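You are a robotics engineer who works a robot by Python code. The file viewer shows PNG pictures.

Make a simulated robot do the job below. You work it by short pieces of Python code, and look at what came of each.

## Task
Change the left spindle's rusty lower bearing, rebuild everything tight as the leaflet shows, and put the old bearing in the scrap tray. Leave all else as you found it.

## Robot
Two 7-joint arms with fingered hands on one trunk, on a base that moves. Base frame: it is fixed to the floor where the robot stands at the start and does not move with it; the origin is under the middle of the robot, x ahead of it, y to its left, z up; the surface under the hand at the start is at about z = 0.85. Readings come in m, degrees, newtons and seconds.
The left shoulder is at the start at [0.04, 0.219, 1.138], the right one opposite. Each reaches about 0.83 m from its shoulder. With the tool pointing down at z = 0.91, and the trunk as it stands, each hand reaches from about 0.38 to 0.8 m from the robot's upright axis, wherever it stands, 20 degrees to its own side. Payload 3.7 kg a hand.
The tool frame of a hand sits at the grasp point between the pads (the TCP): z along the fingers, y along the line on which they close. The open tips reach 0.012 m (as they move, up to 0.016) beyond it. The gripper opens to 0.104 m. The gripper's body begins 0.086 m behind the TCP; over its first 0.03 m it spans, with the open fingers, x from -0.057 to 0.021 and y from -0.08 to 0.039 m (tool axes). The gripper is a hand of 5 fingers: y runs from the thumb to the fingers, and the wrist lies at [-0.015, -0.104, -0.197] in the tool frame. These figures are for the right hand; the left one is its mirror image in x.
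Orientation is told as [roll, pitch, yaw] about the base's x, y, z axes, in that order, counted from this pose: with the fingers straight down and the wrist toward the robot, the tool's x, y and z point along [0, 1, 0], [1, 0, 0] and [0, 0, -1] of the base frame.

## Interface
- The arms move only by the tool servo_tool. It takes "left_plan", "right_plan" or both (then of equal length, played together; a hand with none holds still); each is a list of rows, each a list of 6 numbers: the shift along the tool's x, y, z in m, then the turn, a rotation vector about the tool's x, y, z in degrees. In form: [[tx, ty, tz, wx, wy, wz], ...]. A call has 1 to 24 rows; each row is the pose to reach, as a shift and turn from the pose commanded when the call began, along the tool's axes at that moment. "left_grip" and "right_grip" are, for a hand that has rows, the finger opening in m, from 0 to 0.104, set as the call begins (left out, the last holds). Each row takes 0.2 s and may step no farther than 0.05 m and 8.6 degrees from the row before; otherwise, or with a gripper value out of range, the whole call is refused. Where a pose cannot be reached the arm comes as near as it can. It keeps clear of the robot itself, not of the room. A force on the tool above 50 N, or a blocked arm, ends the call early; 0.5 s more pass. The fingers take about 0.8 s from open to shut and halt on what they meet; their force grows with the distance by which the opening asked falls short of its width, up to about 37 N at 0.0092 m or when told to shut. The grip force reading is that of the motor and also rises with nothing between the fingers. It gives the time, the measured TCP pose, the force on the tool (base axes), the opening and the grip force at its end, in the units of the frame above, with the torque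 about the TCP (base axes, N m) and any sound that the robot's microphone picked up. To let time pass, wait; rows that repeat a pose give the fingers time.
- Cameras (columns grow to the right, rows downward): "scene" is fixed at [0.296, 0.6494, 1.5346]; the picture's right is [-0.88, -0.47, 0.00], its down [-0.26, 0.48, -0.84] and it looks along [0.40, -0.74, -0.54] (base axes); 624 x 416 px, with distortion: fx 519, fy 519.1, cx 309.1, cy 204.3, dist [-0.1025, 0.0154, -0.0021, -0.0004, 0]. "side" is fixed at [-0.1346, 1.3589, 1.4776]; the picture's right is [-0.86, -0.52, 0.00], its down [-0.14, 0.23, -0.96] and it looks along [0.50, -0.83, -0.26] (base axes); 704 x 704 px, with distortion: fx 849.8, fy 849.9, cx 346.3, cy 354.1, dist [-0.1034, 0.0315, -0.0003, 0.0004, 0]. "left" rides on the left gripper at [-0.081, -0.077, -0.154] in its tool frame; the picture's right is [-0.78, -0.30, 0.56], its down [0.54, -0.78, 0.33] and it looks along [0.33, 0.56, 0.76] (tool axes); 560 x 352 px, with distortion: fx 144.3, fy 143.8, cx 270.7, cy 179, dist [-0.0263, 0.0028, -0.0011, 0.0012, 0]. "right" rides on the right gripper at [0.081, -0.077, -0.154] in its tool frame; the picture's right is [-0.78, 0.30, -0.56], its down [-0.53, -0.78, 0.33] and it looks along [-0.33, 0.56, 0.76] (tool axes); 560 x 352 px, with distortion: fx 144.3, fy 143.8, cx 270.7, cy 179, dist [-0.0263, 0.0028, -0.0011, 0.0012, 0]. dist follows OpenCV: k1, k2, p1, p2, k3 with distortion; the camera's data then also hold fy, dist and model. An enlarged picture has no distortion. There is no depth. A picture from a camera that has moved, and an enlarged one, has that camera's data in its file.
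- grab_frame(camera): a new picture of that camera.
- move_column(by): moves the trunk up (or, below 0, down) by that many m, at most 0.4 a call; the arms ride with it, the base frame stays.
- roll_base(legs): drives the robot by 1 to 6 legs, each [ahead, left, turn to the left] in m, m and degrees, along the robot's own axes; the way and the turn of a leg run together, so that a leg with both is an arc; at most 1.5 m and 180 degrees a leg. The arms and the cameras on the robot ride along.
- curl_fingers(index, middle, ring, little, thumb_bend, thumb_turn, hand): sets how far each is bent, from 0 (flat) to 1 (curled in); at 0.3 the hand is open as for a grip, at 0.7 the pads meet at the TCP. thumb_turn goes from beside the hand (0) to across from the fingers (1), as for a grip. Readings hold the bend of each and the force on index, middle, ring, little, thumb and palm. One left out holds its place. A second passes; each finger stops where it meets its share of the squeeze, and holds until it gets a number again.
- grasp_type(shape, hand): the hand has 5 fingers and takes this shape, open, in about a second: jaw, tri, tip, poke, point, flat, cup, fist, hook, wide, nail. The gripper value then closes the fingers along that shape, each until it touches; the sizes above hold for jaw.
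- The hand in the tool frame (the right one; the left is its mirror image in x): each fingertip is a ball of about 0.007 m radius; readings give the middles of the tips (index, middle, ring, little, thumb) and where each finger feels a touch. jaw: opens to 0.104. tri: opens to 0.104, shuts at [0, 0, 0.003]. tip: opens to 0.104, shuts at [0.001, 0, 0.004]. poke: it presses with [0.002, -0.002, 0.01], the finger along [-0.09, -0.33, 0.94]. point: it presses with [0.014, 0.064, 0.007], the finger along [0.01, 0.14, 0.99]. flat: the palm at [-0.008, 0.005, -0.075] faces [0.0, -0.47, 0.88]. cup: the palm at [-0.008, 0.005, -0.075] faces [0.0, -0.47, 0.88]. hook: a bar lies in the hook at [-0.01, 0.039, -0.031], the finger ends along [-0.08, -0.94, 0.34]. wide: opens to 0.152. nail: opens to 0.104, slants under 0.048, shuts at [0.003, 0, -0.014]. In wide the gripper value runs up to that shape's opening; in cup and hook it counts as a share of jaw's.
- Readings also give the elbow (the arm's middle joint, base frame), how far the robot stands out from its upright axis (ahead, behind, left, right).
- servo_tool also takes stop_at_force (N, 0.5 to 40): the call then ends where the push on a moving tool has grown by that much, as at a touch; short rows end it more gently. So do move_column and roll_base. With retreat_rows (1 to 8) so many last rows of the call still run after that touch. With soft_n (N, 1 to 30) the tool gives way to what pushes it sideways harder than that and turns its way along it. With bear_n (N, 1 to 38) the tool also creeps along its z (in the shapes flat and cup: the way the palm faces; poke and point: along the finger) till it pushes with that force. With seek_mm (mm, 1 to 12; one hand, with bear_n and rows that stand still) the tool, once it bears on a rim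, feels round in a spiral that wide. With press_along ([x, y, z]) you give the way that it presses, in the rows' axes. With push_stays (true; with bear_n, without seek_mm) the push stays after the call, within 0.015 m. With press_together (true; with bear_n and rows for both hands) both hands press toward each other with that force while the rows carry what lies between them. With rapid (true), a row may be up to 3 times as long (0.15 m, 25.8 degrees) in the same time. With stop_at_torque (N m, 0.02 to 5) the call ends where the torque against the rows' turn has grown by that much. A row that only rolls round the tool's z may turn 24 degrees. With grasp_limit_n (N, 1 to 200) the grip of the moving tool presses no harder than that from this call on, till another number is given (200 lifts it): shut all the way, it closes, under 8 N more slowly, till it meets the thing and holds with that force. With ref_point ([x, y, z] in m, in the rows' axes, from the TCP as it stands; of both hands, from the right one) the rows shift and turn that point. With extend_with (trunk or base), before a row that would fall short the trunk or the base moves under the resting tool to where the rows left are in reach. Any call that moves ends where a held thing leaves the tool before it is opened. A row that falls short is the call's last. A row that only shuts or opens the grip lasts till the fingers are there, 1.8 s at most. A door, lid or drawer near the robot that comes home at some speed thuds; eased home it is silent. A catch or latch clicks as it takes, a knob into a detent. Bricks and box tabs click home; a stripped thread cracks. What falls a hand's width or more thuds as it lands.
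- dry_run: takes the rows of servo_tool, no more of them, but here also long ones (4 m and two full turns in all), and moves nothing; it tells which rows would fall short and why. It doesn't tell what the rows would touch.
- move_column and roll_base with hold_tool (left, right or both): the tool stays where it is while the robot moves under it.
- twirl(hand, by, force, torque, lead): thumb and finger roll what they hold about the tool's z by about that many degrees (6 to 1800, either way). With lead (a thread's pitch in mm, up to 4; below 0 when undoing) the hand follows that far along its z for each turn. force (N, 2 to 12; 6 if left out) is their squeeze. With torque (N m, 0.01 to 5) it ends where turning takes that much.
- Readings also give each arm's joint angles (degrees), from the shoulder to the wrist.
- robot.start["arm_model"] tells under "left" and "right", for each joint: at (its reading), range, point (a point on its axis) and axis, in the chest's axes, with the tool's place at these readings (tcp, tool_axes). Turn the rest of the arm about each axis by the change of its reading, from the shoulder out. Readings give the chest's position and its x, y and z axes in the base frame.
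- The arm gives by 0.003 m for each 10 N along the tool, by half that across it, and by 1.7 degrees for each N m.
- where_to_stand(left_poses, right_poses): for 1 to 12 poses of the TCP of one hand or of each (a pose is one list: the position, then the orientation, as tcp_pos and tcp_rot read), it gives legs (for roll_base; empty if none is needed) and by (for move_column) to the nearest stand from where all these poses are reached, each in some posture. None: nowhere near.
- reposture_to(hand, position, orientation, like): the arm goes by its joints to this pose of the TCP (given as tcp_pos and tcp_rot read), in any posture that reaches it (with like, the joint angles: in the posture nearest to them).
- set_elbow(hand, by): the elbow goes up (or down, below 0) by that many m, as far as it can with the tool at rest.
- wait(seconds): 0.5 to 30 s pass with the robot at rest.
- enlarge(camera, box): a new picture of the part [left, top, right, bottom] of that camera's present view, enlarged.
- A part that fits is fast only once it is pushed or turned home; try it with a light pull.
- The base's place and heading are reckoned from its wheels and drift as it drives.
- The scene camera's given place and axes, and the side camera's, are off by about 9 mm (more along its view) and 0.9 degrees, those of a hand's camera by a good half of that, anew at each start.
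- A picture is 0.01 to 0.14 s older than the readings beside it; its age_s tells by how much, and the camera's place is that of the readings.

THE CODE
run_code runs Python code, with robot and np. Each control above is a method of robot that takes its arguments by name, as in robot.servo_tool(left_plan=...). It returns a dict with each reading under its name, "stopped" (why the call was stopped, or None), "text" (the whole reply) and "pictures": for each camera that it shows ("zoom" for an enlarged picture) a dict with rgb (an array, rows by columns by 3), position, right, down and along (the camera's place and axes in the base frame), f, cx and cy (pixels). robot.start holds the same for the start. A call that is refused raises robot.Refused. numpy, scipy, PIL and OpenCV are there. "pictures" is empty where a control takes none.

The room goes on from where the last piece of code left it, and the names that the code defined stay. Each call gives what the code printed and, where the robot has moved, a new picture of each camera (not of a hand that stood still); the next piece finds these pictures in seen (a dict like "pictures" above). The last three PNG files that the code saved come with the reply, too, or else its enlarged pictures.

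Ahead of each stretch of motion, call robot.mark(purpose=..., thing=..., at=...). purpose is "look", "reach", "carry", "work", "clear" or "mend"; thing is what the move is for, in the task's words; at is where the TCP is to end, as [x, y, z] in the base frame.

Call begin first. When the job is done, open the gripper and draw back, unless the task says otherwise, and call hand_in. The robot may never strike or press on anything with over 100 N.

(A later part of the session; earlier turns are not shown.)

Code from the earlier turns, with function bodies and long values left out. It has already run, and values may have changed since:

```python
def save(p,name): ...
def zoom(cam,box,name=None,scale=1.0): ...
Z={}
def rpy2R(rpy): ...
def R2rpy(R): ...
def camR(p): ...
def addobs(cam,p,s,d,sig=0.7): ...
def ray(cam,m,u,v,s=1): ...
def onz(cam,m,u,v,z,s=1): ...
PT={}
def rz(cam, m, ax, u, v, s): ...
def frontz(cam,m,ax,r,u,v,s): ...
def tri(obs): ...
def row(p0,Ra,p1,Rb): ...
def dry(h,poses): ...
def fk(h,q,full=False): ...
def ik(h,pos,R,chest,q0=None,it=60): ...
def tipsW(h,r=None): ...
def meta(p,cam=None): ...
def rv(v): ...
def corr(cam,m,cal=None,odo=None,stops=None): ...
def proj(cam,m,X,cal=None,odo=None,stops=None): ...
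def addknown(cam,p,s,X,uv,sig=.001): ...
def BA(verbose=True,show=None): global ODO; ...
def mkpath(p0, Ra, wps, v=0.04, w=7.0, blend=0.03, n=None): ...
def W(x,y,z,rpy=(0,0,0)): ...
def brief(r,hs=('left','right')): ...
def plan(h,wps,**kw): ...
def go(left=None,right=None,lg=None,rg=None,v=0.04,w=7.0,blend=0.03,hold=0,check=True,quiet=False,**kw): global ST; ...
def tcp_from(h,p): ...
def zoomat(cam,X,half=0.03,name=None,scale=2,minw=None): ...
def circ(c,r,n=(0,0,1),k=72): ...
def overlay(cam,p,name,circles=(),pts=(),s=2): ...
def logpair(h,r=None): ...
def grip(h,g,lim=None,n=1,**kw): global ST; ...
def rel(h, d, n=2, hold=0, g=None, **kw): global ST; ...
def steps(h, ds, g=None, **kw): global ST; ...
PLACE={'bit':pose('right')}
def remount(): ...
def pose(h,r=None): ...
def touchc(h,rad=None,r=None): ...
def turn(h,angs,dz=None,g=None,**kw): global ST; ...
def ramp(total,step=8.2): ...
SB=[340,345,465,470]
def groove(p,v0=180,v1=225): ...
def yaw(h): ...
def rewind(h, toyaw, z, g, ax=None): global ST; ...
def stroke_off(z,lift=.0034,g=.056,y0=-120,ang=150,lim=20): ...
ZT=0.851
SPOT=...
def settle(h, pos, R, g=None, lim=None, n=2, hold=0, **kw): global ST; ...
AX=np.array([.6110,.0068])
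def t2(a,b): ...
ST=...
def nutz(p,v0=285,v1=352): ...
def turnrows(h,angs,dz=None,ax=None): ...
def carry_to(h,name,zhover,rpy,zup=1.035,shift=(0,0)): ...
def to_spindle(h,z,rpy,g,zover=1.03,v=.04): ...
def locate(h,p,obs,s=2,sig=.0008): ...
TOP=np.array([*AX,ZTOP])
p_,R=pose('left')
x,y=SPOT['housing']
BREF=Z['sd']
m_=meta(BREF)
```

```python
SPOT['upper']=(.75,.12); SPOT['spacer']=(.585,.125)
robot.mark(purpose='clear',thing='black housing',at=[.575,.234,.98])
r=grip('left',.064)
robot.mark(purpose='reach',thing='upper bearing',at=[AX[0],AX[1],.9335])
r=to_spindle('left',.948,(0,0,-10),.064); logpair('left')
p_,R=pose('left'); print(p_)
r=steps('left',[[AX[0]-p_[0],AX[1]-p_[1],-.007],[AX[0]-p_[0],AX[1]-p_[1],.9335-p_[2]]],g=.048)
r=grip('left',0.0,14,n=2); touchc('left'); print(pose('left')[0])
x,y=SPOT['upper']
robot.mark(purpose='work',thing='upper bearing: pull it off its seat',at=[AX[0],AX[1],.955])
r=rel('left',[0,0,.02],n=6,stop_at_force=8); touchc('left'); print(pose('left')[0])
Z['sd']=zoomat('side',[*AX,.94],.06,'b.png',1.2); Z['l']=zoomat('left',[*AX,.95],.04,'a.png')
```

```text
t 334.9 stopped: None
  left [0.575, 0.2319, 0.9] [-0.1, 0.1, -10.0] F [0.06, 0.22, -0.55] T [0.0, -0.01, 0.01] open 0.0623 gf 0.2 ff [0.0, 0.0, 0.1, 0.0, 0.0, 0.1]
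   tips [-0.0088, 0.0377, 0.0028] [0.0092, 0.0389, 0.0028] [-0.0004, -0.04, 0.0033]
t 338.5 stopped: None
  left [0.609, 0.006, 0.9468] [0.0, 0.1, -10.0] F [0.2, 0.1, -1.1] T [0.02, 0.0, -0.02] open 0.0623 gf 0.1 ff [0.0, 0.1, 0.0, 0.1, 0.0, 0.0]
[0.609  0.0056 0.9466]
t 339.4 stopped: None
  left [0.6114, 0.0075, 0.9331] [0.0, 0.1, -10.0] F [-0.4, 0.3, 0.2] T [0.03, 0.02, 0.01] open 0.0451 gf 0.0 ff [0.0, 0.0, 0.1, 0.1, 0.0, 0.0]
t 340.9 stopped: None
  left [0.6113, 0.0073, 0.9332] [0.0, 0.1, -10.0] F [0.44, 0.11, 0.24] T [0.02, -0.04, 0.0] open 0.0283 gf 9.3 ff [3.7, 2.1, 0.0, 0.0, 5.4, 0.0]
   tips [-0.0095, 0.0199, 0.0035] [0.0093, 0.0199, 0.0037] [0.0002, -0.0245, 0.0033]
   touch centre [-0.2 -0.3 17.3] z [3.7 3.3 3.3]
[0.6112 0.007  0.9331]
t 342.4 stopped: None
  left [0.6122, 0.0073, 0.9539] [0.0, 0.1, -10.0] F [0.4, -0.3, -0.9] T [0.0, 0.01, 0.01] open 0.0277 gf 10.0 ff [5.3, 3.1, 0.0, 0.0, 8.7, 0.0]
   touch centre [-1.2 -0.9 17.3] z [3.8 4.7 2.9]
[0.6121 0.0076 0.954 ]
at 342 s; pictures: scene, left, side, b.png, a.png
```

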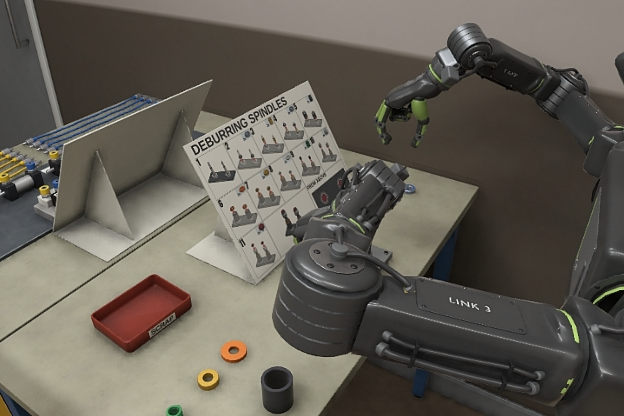

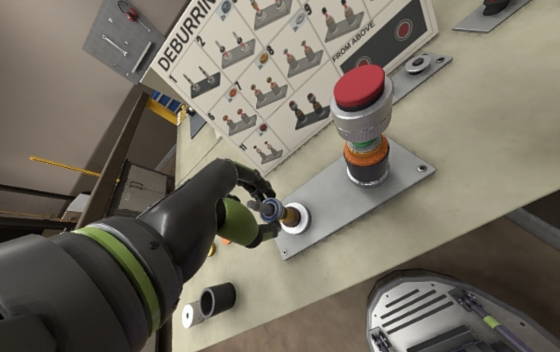

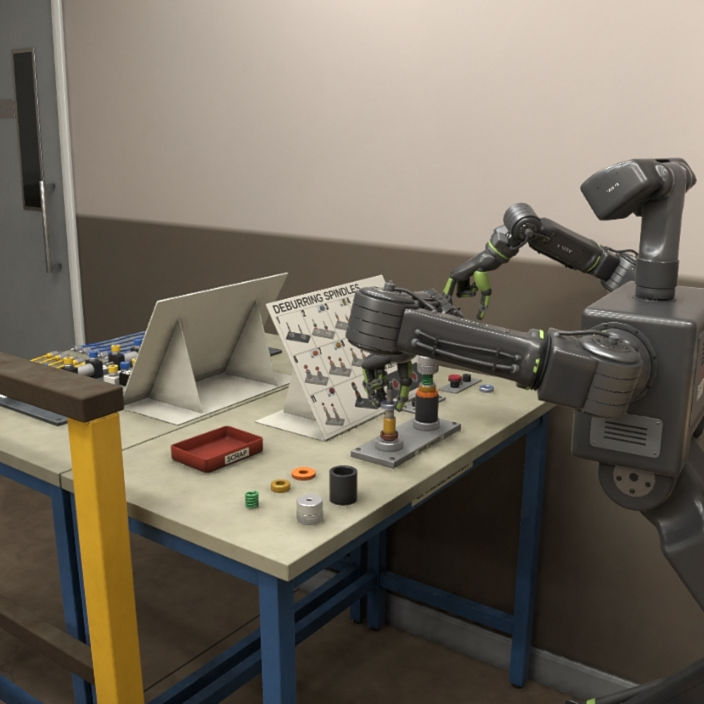

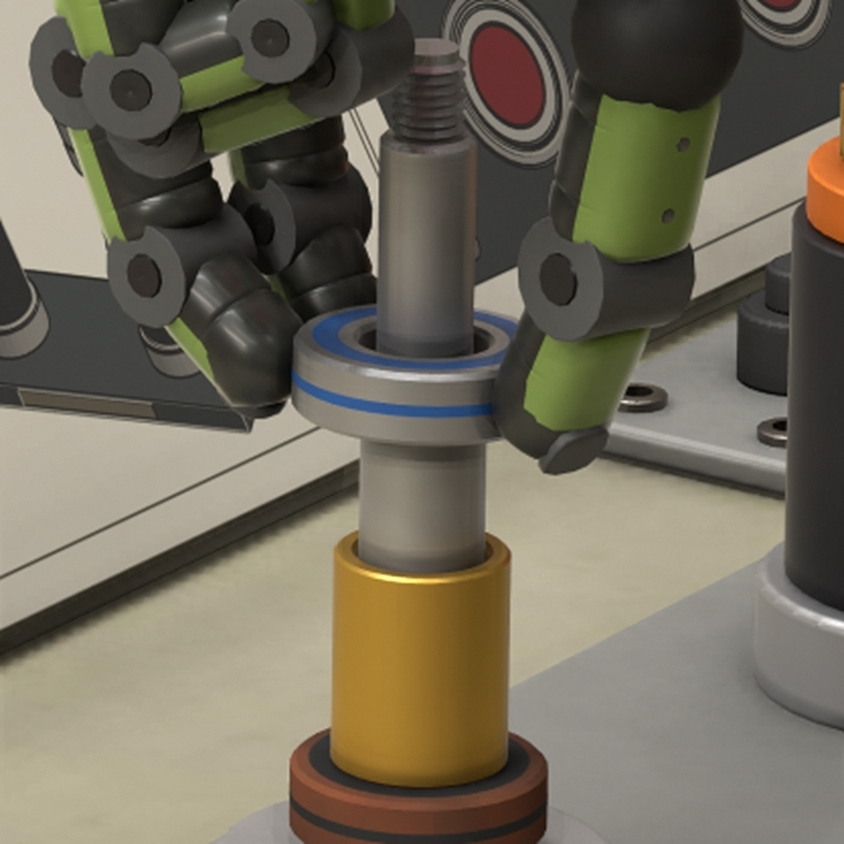

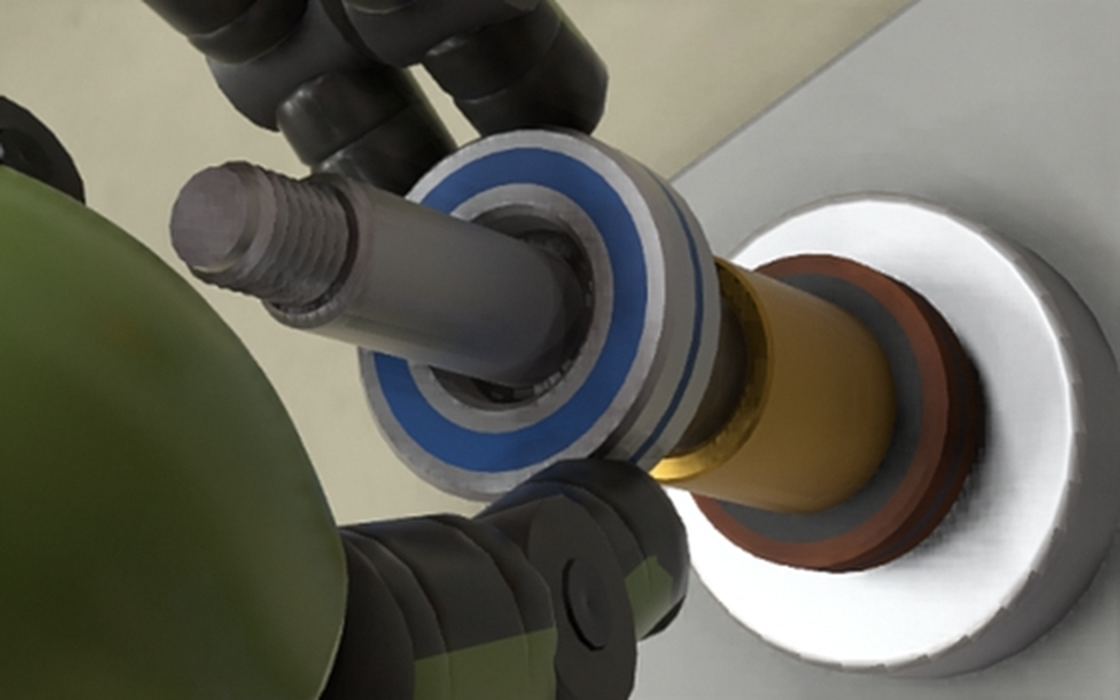

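```python
robot.mark(purpose='carry',thing='upper bearing to the bench',at=[x,y,.862])
r=carry_to('left','upper',.873,(0,0,-20),zup=1.02,shift=(-.0008,-.0005)); touchc('left')
r=rel('left',[0,0,-.015],n=4,stop_at_force=1.5)
PLACE['upper']=pose('left'); print(PLACE['upper'][0])
assert r['stopped']
robot.mark(purpose='clear',thing='upper bearing',at=[x,y,.95])
r=grip('left',.05)
Z['s']=zoomat('side',[[*SPOT['upper'],.87]],.06,'c.png',1.0)
robot.mark(purpose='reach',thing='brass spacer',at=[AX[0],AX[1],.9245])
r=to_spindle('left',.94,(0,0,-10),.052); logpair('left')
p_,R=pose('left'); print(p_)
r=steps('left',[[AX[0]-p_[0],AX[1]-p_[1],-.007],[AX[0]-p_[0],AX[1]-p_[1],.9245-p_[2]]],g=.038,stop_at_force=3)
print(pose('left')[0])
Z['sd']=zoomat('side',[*AX,.955],.08,'b.png',1.2)
```

```text
t 345.0 stopped: None
  left [0.7493, 0.118, 0.8736] [0.2, -0.1, -20.2] F [0.2, 0.2, -0.4] T [-0.01, 0.02, 0.0] open 0.0277 gf 10.3 ff [5.7, 2.9, 0.0, 0.1, 8.7, 0.0]
   touch centre [-0.9 -0.7 17.2] z [4.4 4.  3.3]
t 346.4 stopped: stopped in row 4 (left hand): the force on the tool changed by as much as was asked; the commanded pose now lies on the row's line, as far along as the tool got
  left [0.7507, 0.1197, 0.862] [0.2, -0.1, -20.2] F [-0.3, -0.5, 0.0] T [0.01, 0.0, 0.0] open 0.0271 gf 10.6 ff [7.6, 2.5, 0.1, 0.0, 9.1, 0.1]
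[0.7499 0.1192 0.862 ]
t 347.9 stopped: None
  left [0.7507, 0.12, 0.8619] [0.2, -0.1, -20.1] F [0.13, -0.04, 0.62] T [0.0, 0.0, 0.02] open 0.0503 gf 0.1 ff [0.0, 0.4, 0.1, 0.0, 0.0, 0.0]
   tips [-0.0086, 0.032, 0.0038] [0.0084, 0.0324, 0.0035] [0.0007, -0.033, 0.0024]
t 350.9 stopped: None
  left [0.6114, 0.0077, 0.94] [-0.2, -0.2, -10.0] F [-0.6, -0.2, 0.8] T [0.02, 0.03, -0.04] open 0.0517 gf 0.1 ff [0.1, 0.0, 0.0, 0.1, 0.0, 0.0]
[0.6116 0.0081 0.939 ]
t 351.9 stopped: None
  left [0.6086, 0.0064, 0.9244] [-0.2, -0.2, -10.0] F [-1.1, 0.3, -0.4] T [-0.01, 0.03, 0.02] open 0.0374 gf 0.1 ff [0.0, 0.0, 0.0, 0.1, 0.1, 0.0]
[0.6094 0.006  0.9253]
at 352 s; pictures: scene, left, side, c.png, b.png
```

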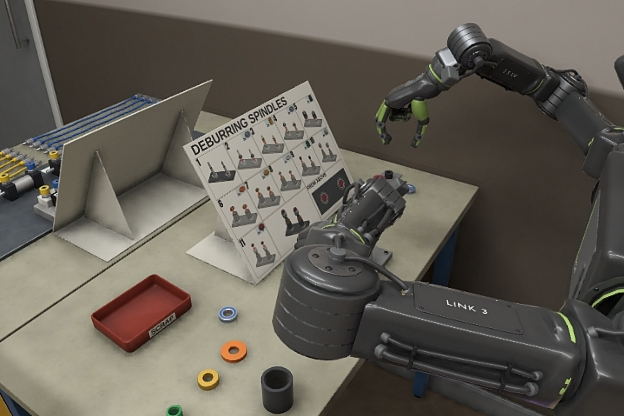

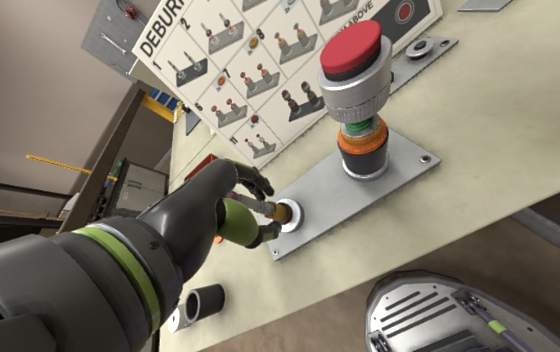

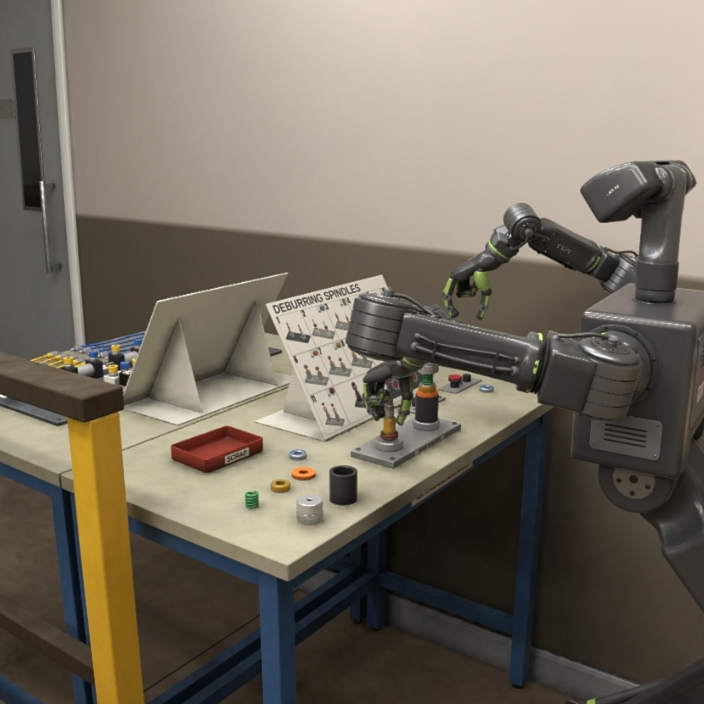

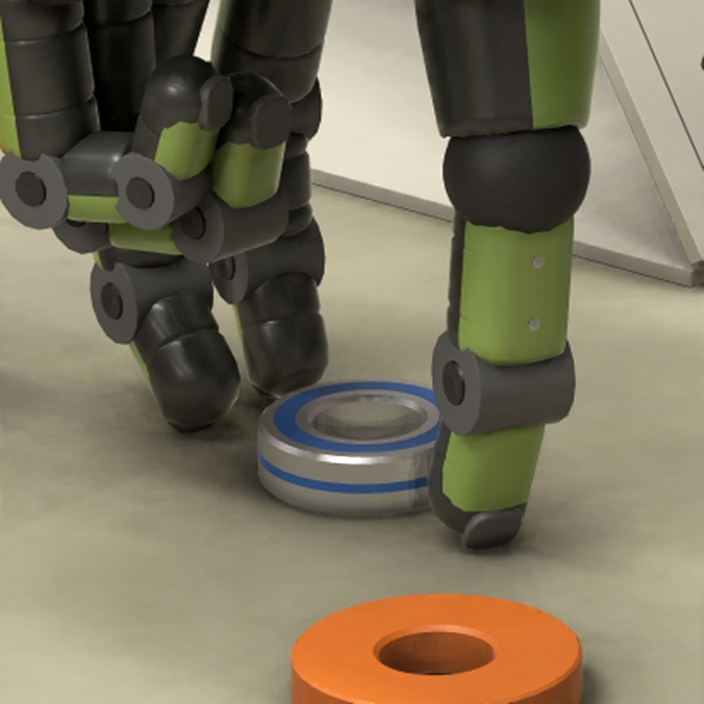

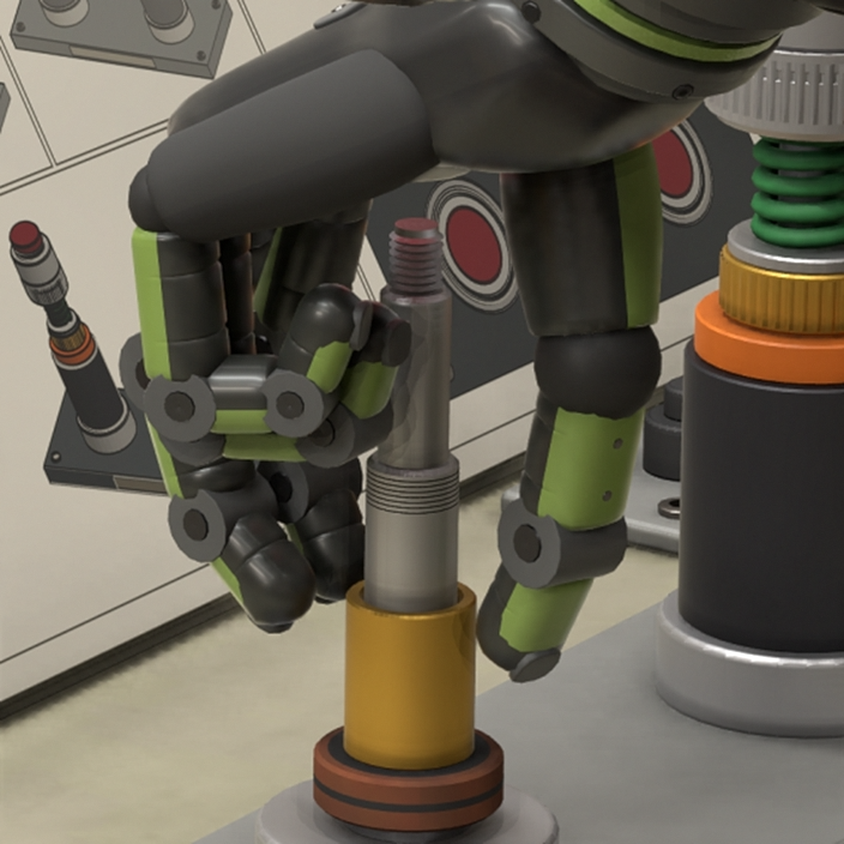

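```python
r=steps('left',[[.0012,.0005,-.0015]]*2,stop_at_force=3)
r=grip('left',0.0,8,n=2); touchc('left'); print(pose('left')[0])
x,y=SPOT['spacer']
robot.mark(purpose='carry',thing='brass spacer to the bench',at=[x,y,.881])
r=rel('left',[0,0,.058],n=8,stop_at_force=5); touchc('left'); print(pose('left')[0])
Z['sd']=zoomat('side',[*AX,.945],.08,'b.png',1.2)
```

```text
t 352.7 stopped: None
  left [0.6116, 0.0064, 0.9252] [-0.1, -0.2, -9.9] F [0.1, -0.5, -0.3] T [0.03, 0.01, -0.03] open 0.0389 gf 0.2 ff [0.0, 0.1, 0.0, 0.0, 0.1, 0.0]
t 354.4 stopped: None
  left [0.6112, 0.0062, 0.9251] [-0.2, -0.2, -10.0] F [-0.49, -0.11, -0.05] T [0.0, 0.02, 0.02] open 0.0178 gf 8.0 ff [3.1, 3.2, 0.1, 0.0, 6.6, 0.0]
   tips [-0.0093, 0.014, 0.0035] [0.009, 0.0142, 0.003] [0.0003, -0.0167, 0.0027]
   touch centre [ 0.6 -0.1 11.6] z [3.9 3.2 2.6]
[0.6115 0.0072 0.9249]
t 357.1 stopped: None
  left [0.6121, 0.0058, 0.9816] [-0.2, -0.2, -9.9] F [-0.5, 0.2, 0.2] T [-0.02, 0.02, 0.03] open 0.0184 gf 8.0 ff [3.3, 3.7, 0.0, 0.0, 6.4, 0.1]
   touch centre [ 0.   0.1 11.5] z [4.4 2.6 3.7]
[0.6124 0.006  0.9818]
at 357 s; pictures: scene, left, side, b.png
```

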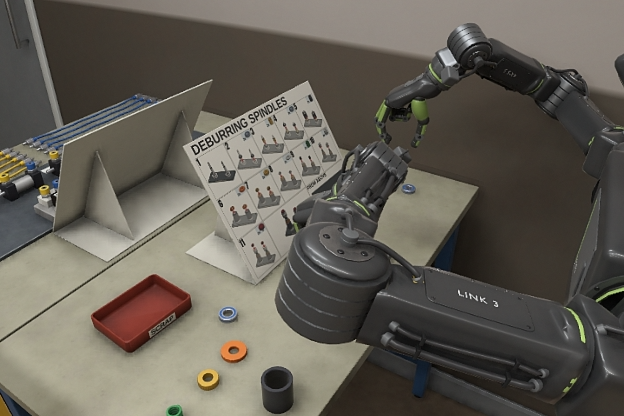

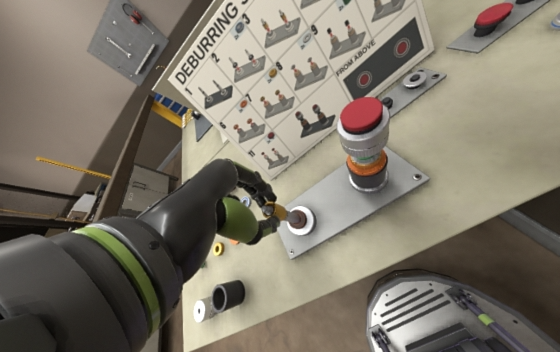

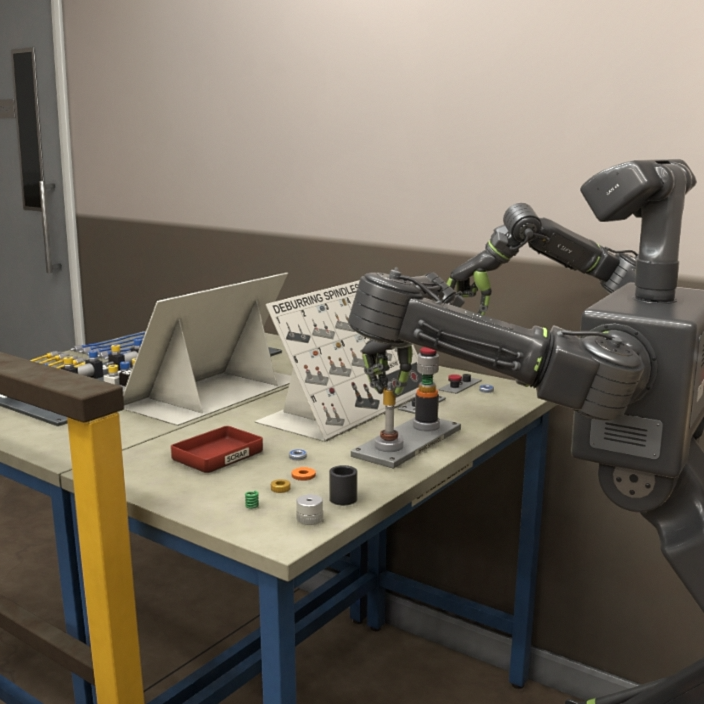

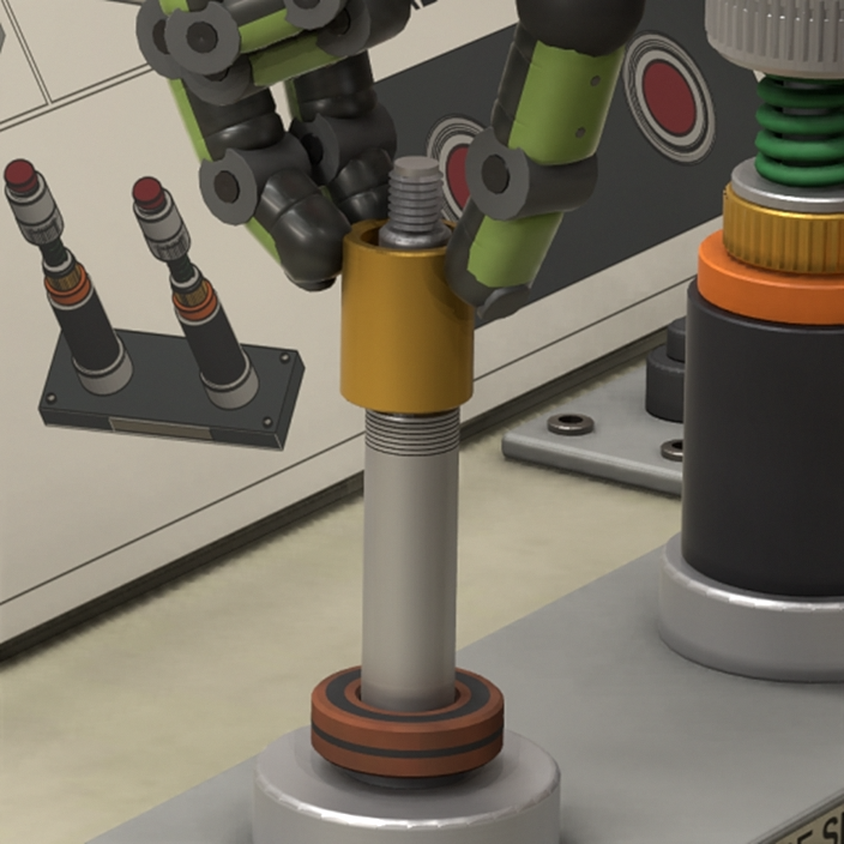

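```python
r=carry_to('left','spacer',.892,(0,0,-10),zup=1.045,shift=(-.001,.0005)); touchc('left')
r=rel('left',[0,0,-.016],n=4,stop_at_force=1.5)
PLACE['spacer']=pose('left'); print(PLACE['spacer'][0])
assert r['stopped']
robot.mark(purpose='clear',thing='brass spacer',at=[x,y,.96])
r=grip('left',.044)
Z['s']=zoomat('side',[[*SPOT['spacer'],.87]],.06,'c.png',1.0)
ch=np.array(ST['chest position']); print(ST['left_joint angles'],ST['right_joint angles'],ch)
for yw in(20,0,-15,-30,-45):
    o=[]
    for z in(.893,1.03):
        q,e,mg,el=ik('left',[*AX,z],rpy2R([-35,0,yw]),ch,ST['left_joint angles']); o.append((round(e*1000),round(mg),np.round(el,2)))
    print('L',yw,o)
for yw in(20,0,-15,-30,-45,-60):
    o=[]
    for pos in([*AX,.893],[*AX,1.03],[.606,-.464,.862]):
        q,e,mg,el=ik('right',pos,rpy2R([35,0,yw]),ch,ST['right_joint angles']); o.append((round(e*1000),round(mg),np.round(el,2)))
    print('R',yw,o)
```

```text
t 359.3 stopped: None
  left [0.5824, 0.1254, 0.8921] [0.3, 0.2, -10.4] F [0.4, 0.0, -0.3] T [-0.01, -0.01, 0.01] open 0.0178 gf 8.6 ff [3.4, 3.9, 0.0, 0.0, 6.6, 0.0]
   touch centre [-0.4  0.6 11.6] z [3.6 3.4 2.9]
t 360.8 stopped: stopped in row 4 (left hand): the force on the tool changed by as much as was asked; the commanded pose now lies on the row's line, as far along as the tool got
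  left [0.5834, 0.1269, 0.8804] [0.2, 0.2, -10.4] F [-0.7, 0.2, -0.1] T [0.02, 0.01, -0.03] open 0.0182 gf 8.1 ff [3.6, 3.9, 0.0, 0.0, 6.8, 0.1]
[0.5837 0.1264 0.8809]
t 362.2 stopped: None
  left [0.5835, 0.1271, 0.8803] [0.3, 0.2, -10.3] F [-0.12, 0.0, 0.21] T [0.0, 0.04, -0.03] open 0.0447 gf 0.1 ff [0.0, 0.0, 0.0, 0.1, 0.0, 0.0]
   tips [-0.0094, 0.0289, 0.0039] [0.0091, 0.029, 0.0032] [0.0001, -0.0302, 0.0031]
[97.6, 44.7, -109.3, 121.4, 49.7, -63.9, 79.1] [94.7, 65.6, -65.1, 116.0, -100.6, 87.6, -138.5] [0.1193 0.0002 1.1294]
L 20 [(0, 26, array([0.43, 0.38, 1.07])), (0, 25, array([0.43, 0.38, 1.18]))]
L 0 [(0, 31, array([0.41, 0.41, 1.08])), (0, 30, array([0.41, 0.41, 1.17]))]
L -15 [(0, 38, array([0.41, 0.41, 1.1 ])), (0, 37, array([0.41, 0.41, 1.17]))]
L -30 [(0, 48, array([0.42, 0.4 , 1.1 ])), (0, 47, array([0.41, 0.41, 1.16]))]
L -45 [(0, 48, array([0.43, 0.38, 1.08])), (0, 44, array([0.43, 0.38, 1.14]))]
R 20 [(0, 42, array([ 0.4 , -0.4 ,  1.04])), (0, 40, array([ 0.42, -0.39,  1.1 ])), (259, 0, array([ 0.31, -0.47,  1.01]))]
R 0 [(0, 24, array([ 0.4 , -0.39,  1.03])), (0, 30, array([ 0.42, -0.39,  1.11])), (101, 0, array([ 0.23, -0.49,  0.98]))]
R -15 [(0, 13, array([ 0.42, -0.38,  1.06])), (0, 26, array([ 0.43, -0.37,  1.14])), (24, 0, array([ 0.19, -0.53,  1.09]))]
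R -30 [(0, 15, array([ 0.45, -0.34,  1.11])), (0, 26, array([ 0.44, -0.34,  1.18])), (0, 41, array([ 0.18, -0.53,  1.12]))]
R -45 [(0, 23, array([ 0.47, -0.28,  1.15])), (0, 25, array([ 0.44, -0.3 ,  1.24])), (0, 28, array([ 0.18, -0.54,  1.12]))]
R -60 [(0, 21, array([ 0.47, -0.23,  1.17])), (0, 24, array([ 0.43, -0.24,  1.29])), (0, 13, array([ 0.19, -0.53,  1.12]))]
at 362 s; pictures: scene, left, side, c.png
```

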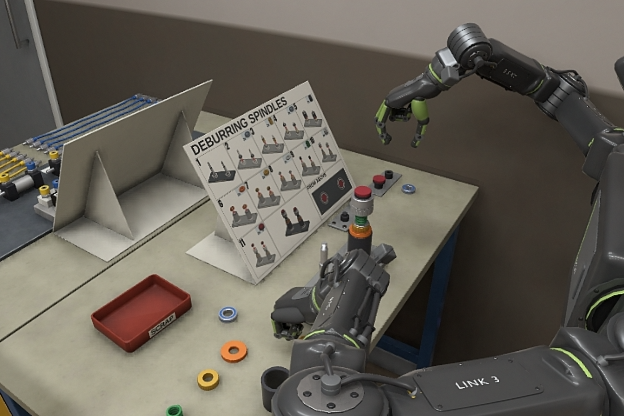

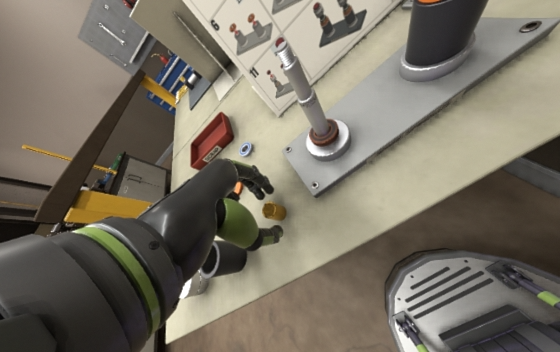

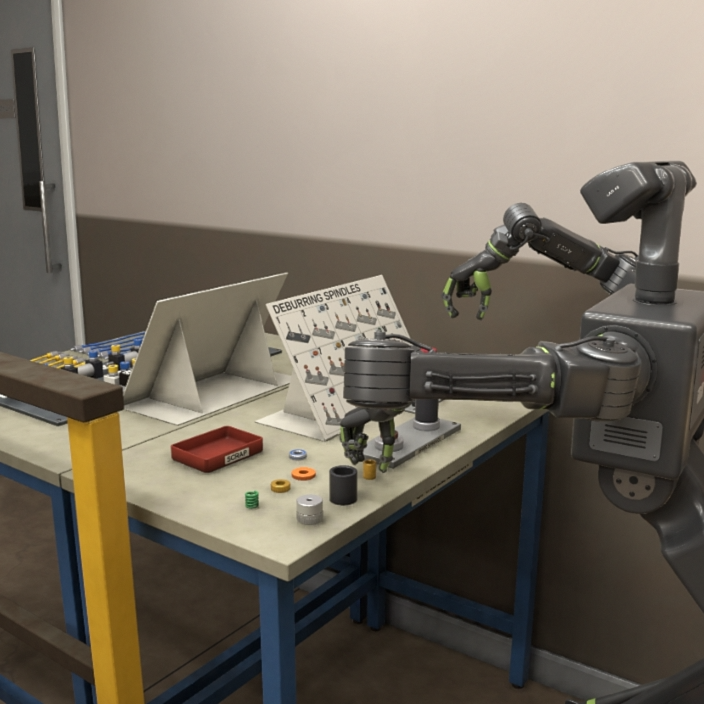

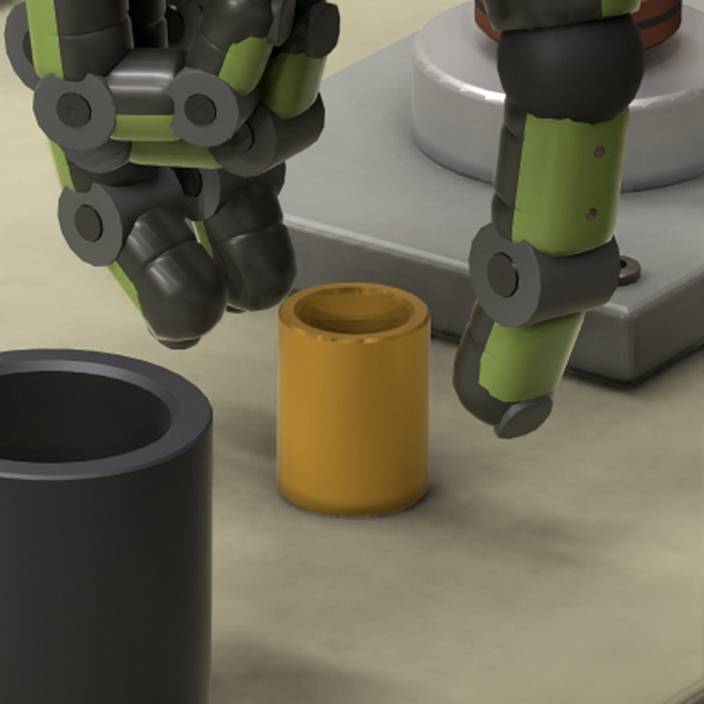

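```python
pS=zoom('scene',[80,262,205,362],'a.png',2); pD=zoom('side',[160,400,275,500],'b.png',1.2)
for x_ in(.87,.885):
  for rl in(0,-10,-20):
    o=[]
    for yw in(0,20,40,60,80):
        q,e,mg,el=ik('left',[x_,.195,.87],rpy2R([rl,0,yw]),ch,ST['left_joint angles'],it=40); o.append((yw,round(e*1000),round(mg)))
    print(x_,rl,o)
```

```text
0.87 0 [(0, 1, 6), (20, 4, 8), (40, 23, 4), (60, 54, 5), (80, 92, 5)]
0.87 -10 [(0, 2, 6), (20, 0, 25), (40, 0, 17), (60, 19, 3), (80, 56, 14)]
0.87 -20 [(0, 7, 11), (20, 0, 34), (40, 0, 38), (60, 0, 27), (80, 23, 14)]
0.885 0 [(0, 23, 0), (20, 22, 2), (40, 40, 5), (60, 70, 5), (80, 108, 5)]
0.885 -10 [(0, 24, 0), (20, 12, 0), (40, 14, 0), (60, 36, 5), (80, 71, 14)]
0.885 -20 [(0, 28, 2), (20, 0, 18), (40, 0, 26), (60, 5, 10), (80, 39, 14)]
at 362 s; pictures: a.png, b.png
```

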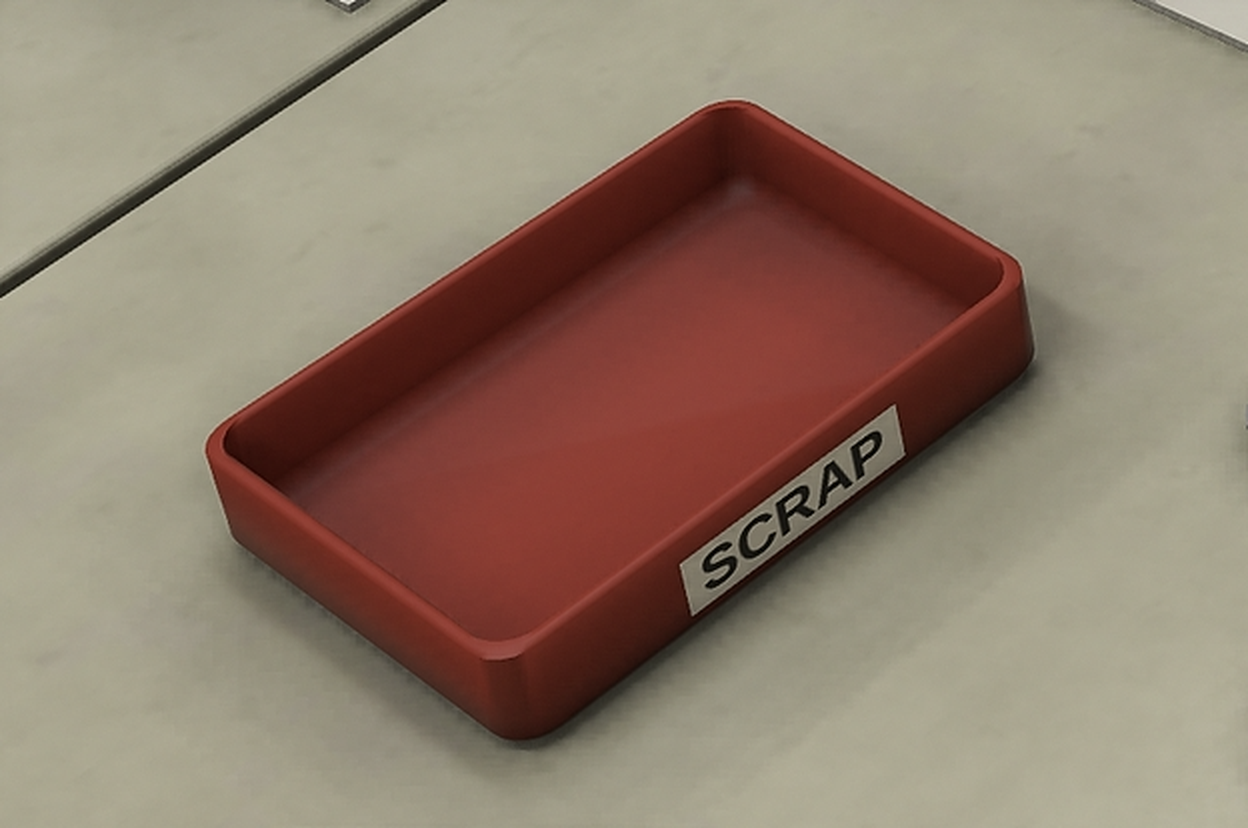

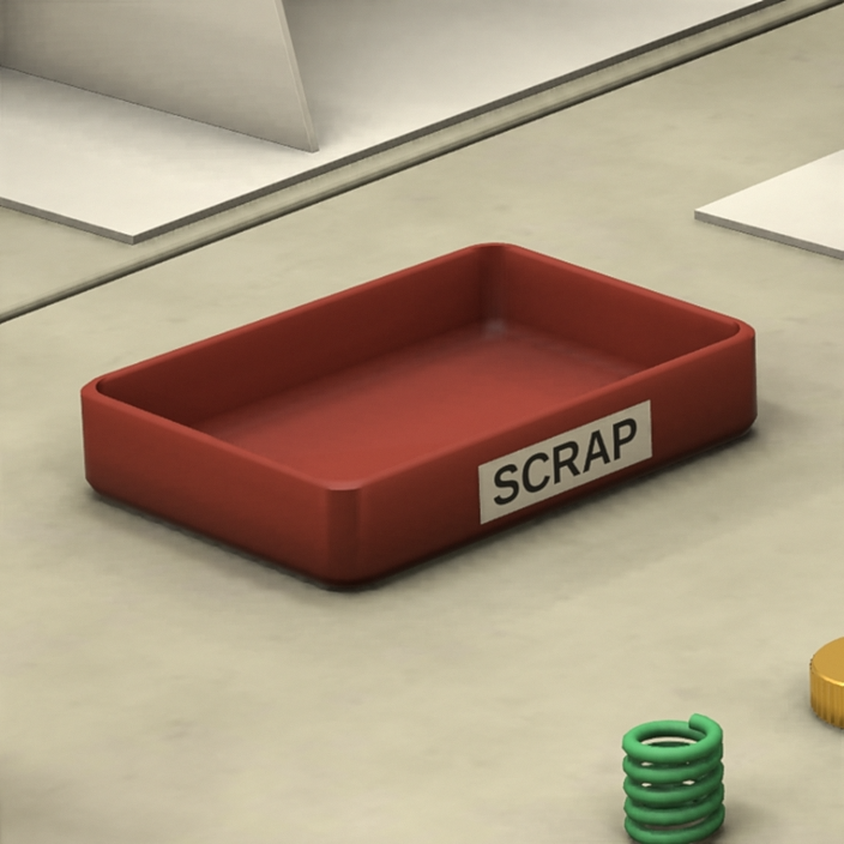

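```python
mS,mD=meta(pS),meta(pD)
TRAY=np.array([tri([('scene',mS,*a,2),('side',mD,*b,1.2)]) for a,b in[((503,650),(343,486)),((213,445),(88,388)),((733,103),(494,245)),((1013,270),(749,330))]]); print(TRAY,TRAY.mean(0))
def handsph(h,o):
    a=o/2
    S=[(-.001,a+.006,.004,.0075),(-.002,a+.016,-.012,.009),(-.004,a+.022,-.033,.009),(-.01,.03,-.068,.012),
       (0,-a-.007,.003,.008),(0,-a-.013,-.017,.01),(0,-a-.02,-.045,.012),(0,-.042,-.07,.02),
       (.009,.035,-.026,.009),(.009,.02,-.027,.008),(.009,.008,-.028,.009),(.009,-.004,-.0465,.0075),(.026,.032,-.032,.009),(.026,.005,-.037,.009),(.045,.025,-.04,.009),(.04,.002,-.045,.009),
       (.043,.025,-.072,.015),(.042,0,-.087,.016),(.04,-.02,-.10,.018),(.03,-.05,-.115,.025),(-.008,.02,-.075,.015),(-.006,0,-.09,.016),(-.003,-.03,-.10,.02),
       (.015,-.062,-.14,.04),(.015,-.104,-.197,.05),(-.087,-.088,-.169,.03),(-.05,-.09,-.18,.015)]
    S=np.array(S); 
    if h=='right': S[:,0]*=-1
    return S
def dcyl(P,c,r,z0,z1):
    dr=np.linalg.norm(P[:,:2]-np.array(c)[:2],axis=1)-r; dz=np.maximum(z0-P[:,2],P[:,2]-z1)
    return np.where((dr>0)&(dz>0),np.hypot(dr,dz),np.maximum(dr,dz))
AXR=PT['capR'][:2]
def clear(h,pos,rpy,o,what):
    S=handsph(h,o); P=np.array(pos)+S[:,:3]@rpy2R(rpy).T; out={}
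    for n in what:
        if n=='shaft': d=np.minimum(dcyl(P,AX,.0086,.88,.95),dcyl(P,AX,.0065,.95,.995))
        elif n=='right': d=dcyl(P,AXR,.024,.86,1.03)
        elif n=='table': d=P[:,2]-ZT
        elif n=='tray':
            E=np.concatenate([np.linspace(TRAY[i],TRAY[(i+1)%4],40) for i in range(4)]); d=np.linalg.norm(P[:,None]-E[None],axis=2).min(1)-.003
        elif n=='spacer': d=dcyl(P,SPOT['spacer'],.012,ZT,ZT+.03)
        elif n=='housing': d=dcyl(P,SPOT['housing'],.024,ZT,ZT+.054)
        elif n=='socket': d=np.minimum(dcyl(P,PT['s1'],.016,ZT,.883),dcyl(P,PT['s2'],.011,ZT,.872))
        d=d-S[:,3]; k=np.argmin(d); out[n]=(round(d[k]*1000),int(k))
    return out
def tcp_for(C,rpy): return np.array(C)-rpy2R(rpy)@np.array([0,0,.0035])
print('old',clear('left',tcp_for([*AX,.8905],(-35,0,-15)),(-35,0,-15),.05,['shaft','right','spacer','housing']))
for rl,yw,x_,y_ in[(-15,25,.875,.185),(-20,25,.878,.175),(-20,30,.88,.17),(-25,20,.878,.165),(-20,40,.88,.18)]:
    q,e,mg,el=ik('left',[x_,y_,.868],rpy2R([rl,0,yw]),ch,ST['left_joint angles'],it=40)
    print('tray',rl,yw,x_,y_,clear('left',[x_,y_,.868],(rl,0,yw),.044,['tray']),round(e*1000),round(mg))
for rl in(28,35):
  for yw in(30,20,0,-20,-35,-45,-60):
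    print('new',rl,yw,clear('right',tcp_for([*AX,.8915],(rl,0,yw)),(rl,0,yw),.035,['shaft','right']),clear('right',tcp_for([.606,-.464,.859],(rl,0,yw)),(rl,0,yw),.05,['table','socket']))
```

```text
[[0.8436 0.274  0.8798]
 [0.9411 0.2618 0.8818]
 [0.9226 0.1194 0.8804]
 [0.8241 0.1331 0.8799]] [0.8828 0.1971 0.8805]
old {'shaft': (9, 10), 'right': (105, 0), 'spacer': (58, 18), 'housing': (95, 23)}
tray -15 25 0.875 0.185 {'tray': (-1, 5)} 0 27
tray -20 25 0.878 0.175 {'tray': (3, 5)} 0 29
tray -20 30 0.88 0.17 {'tray': (7, 5)} 0 29
tray -25 20 0.878 0.165 {'tray': (2, 5)} 0 31
tray -20 40 0.88 0.18 {'tray': (8, 15)} 0 29
new 28 30 {'shaft': (7, 10), 'right': (-25, 23)} {'table': (0, 4), 'socket': (-2, 14)}
new 28 20 {'shaft': (7, 10), 'right': (-17, 23)} {'table': (0, 4), 'socket': (7, 12)}
new 28 0 {'shaft': (7, 10), 'right': (14, 23)} {'table': (0, 4), 'socket': (16, 12)}
new 28 -20 {'shaft': (7, 10), 'right': (24, 16)} {'table': (0, 4), 'socket': (15, 1)}
new 28 -35 {'shaft': (7, 10), 'right': (27, 16)} {'table': (0, 4), 'socket': (18, 1)}
new 28 -45 {'shaft': (7, 10), 'right': (35, 16)} {'table': (0, 4), 'socket': (22, 1)}
new 28 -60 {'shaft': (7, 10), 'right': (52, 16)} {'table': (0, 4), 'socket': (32, 1)}
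new 35 30 {'shaft': (7, 0), 'right': (-37, 23)} {'table': (0, 4), 'socket': (-4, 14)}
new 35 20 {'shaft': (7, 0), 'right': (-31, 23)} {'table': (0, 4), 'socket': (4, 12)}
new 35 0 {'shaft': (7, 0), 'right': (5, 23)} {'table': (0, 4), 'socket': (15, 8)}
new 35 -20 {'shaft': (7, 0), 'right': (19, 16)} {'table': (0, 4), 'socket': (14, 1)}
new 35 -35 {'shaft': (7, 0), 'right': (24, 16)} {'table': (0, 4), 'socket': (18, 1)}
new 35 -45 {'shaft': (7, 0), 'right': (33, 16)} {'table': (0, 4), 'socket': (24, 1)}
new 35 -60 {'shaft': (7, 0), 'right': (52, 16)} {'table': (0, 4), 'socket': (33, 0)}
at 362 s; pictures: none, as the robot has not moved
```

```python
x,y=SPOT['spacer']; rpO=(-35,0,-15); RO=rpy2R(rpO); TO=tcp_for([*AX,.8905],rpO)
robot.mark(purpose='reach',thing='rusty lower bearing',at=list(TO))
r=go(left=[W(.584,.127,.925,(0,0,-10)),(TO-RO[:,2]*.12+[0,.015,0],rpy2R((-25,0,-15)))],v=.035)
ST=robot.grasp_type(shape='tip',hand='left')
r=go(left=[(TO-RO[:,2]*.07,RO),(TO-RO[:,2]*.014,RO)],lg=.058,v=.025,hold=1); logpair('left')
print(pose('left')[0],TO,r['left_fingertips'])
Z['l']=zoomat('left',[[*AX,.89],[*AX,.93]],.04,'a.png'); Z['r']=zoomat('right',[*AX,.905],.06,'b.png'); Z['sd']=zoomat('side',[*AX,.92],.08,'c.png',1.2)
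```

```text
t 364.1 stopped: None
  left [0.63, 0.0893, 0.9931] [-25.3, -0.2, -14.9] F [-0.6, -0.5, 0.3] T [0.01, -0.01, 0.03] open 0.0447 gf 0.0 ff [0.0, 0.0, 0.1, 0.1, 0.0, 0.1]
t 366.8 stopped: None
  left [0.6139, 0.0168, 0.9032] [-35.0, 0.1, -15.0] F [0.3, -0.6, 0.2] T [0.03, 0.03, 0.0] open 0.0587 gf 0.1 ff [0.0, 0.1, 0.1, 0.0, 0.0, 0.0]
[0.6135 0.0168 0.9031] [0.6115 0.0087 0.8934] [[-0.0001, 0.0356, 0.0037], [0.0086, -0.0034, -0.0474], [0.025, -0.0066, -0.0543], [0.0363, -0.0083, -0.0625], [0.0, -0.0365, 0.0026]]
at 367 s; pictures: scene, left, side, a.png, b.png, c.png
```

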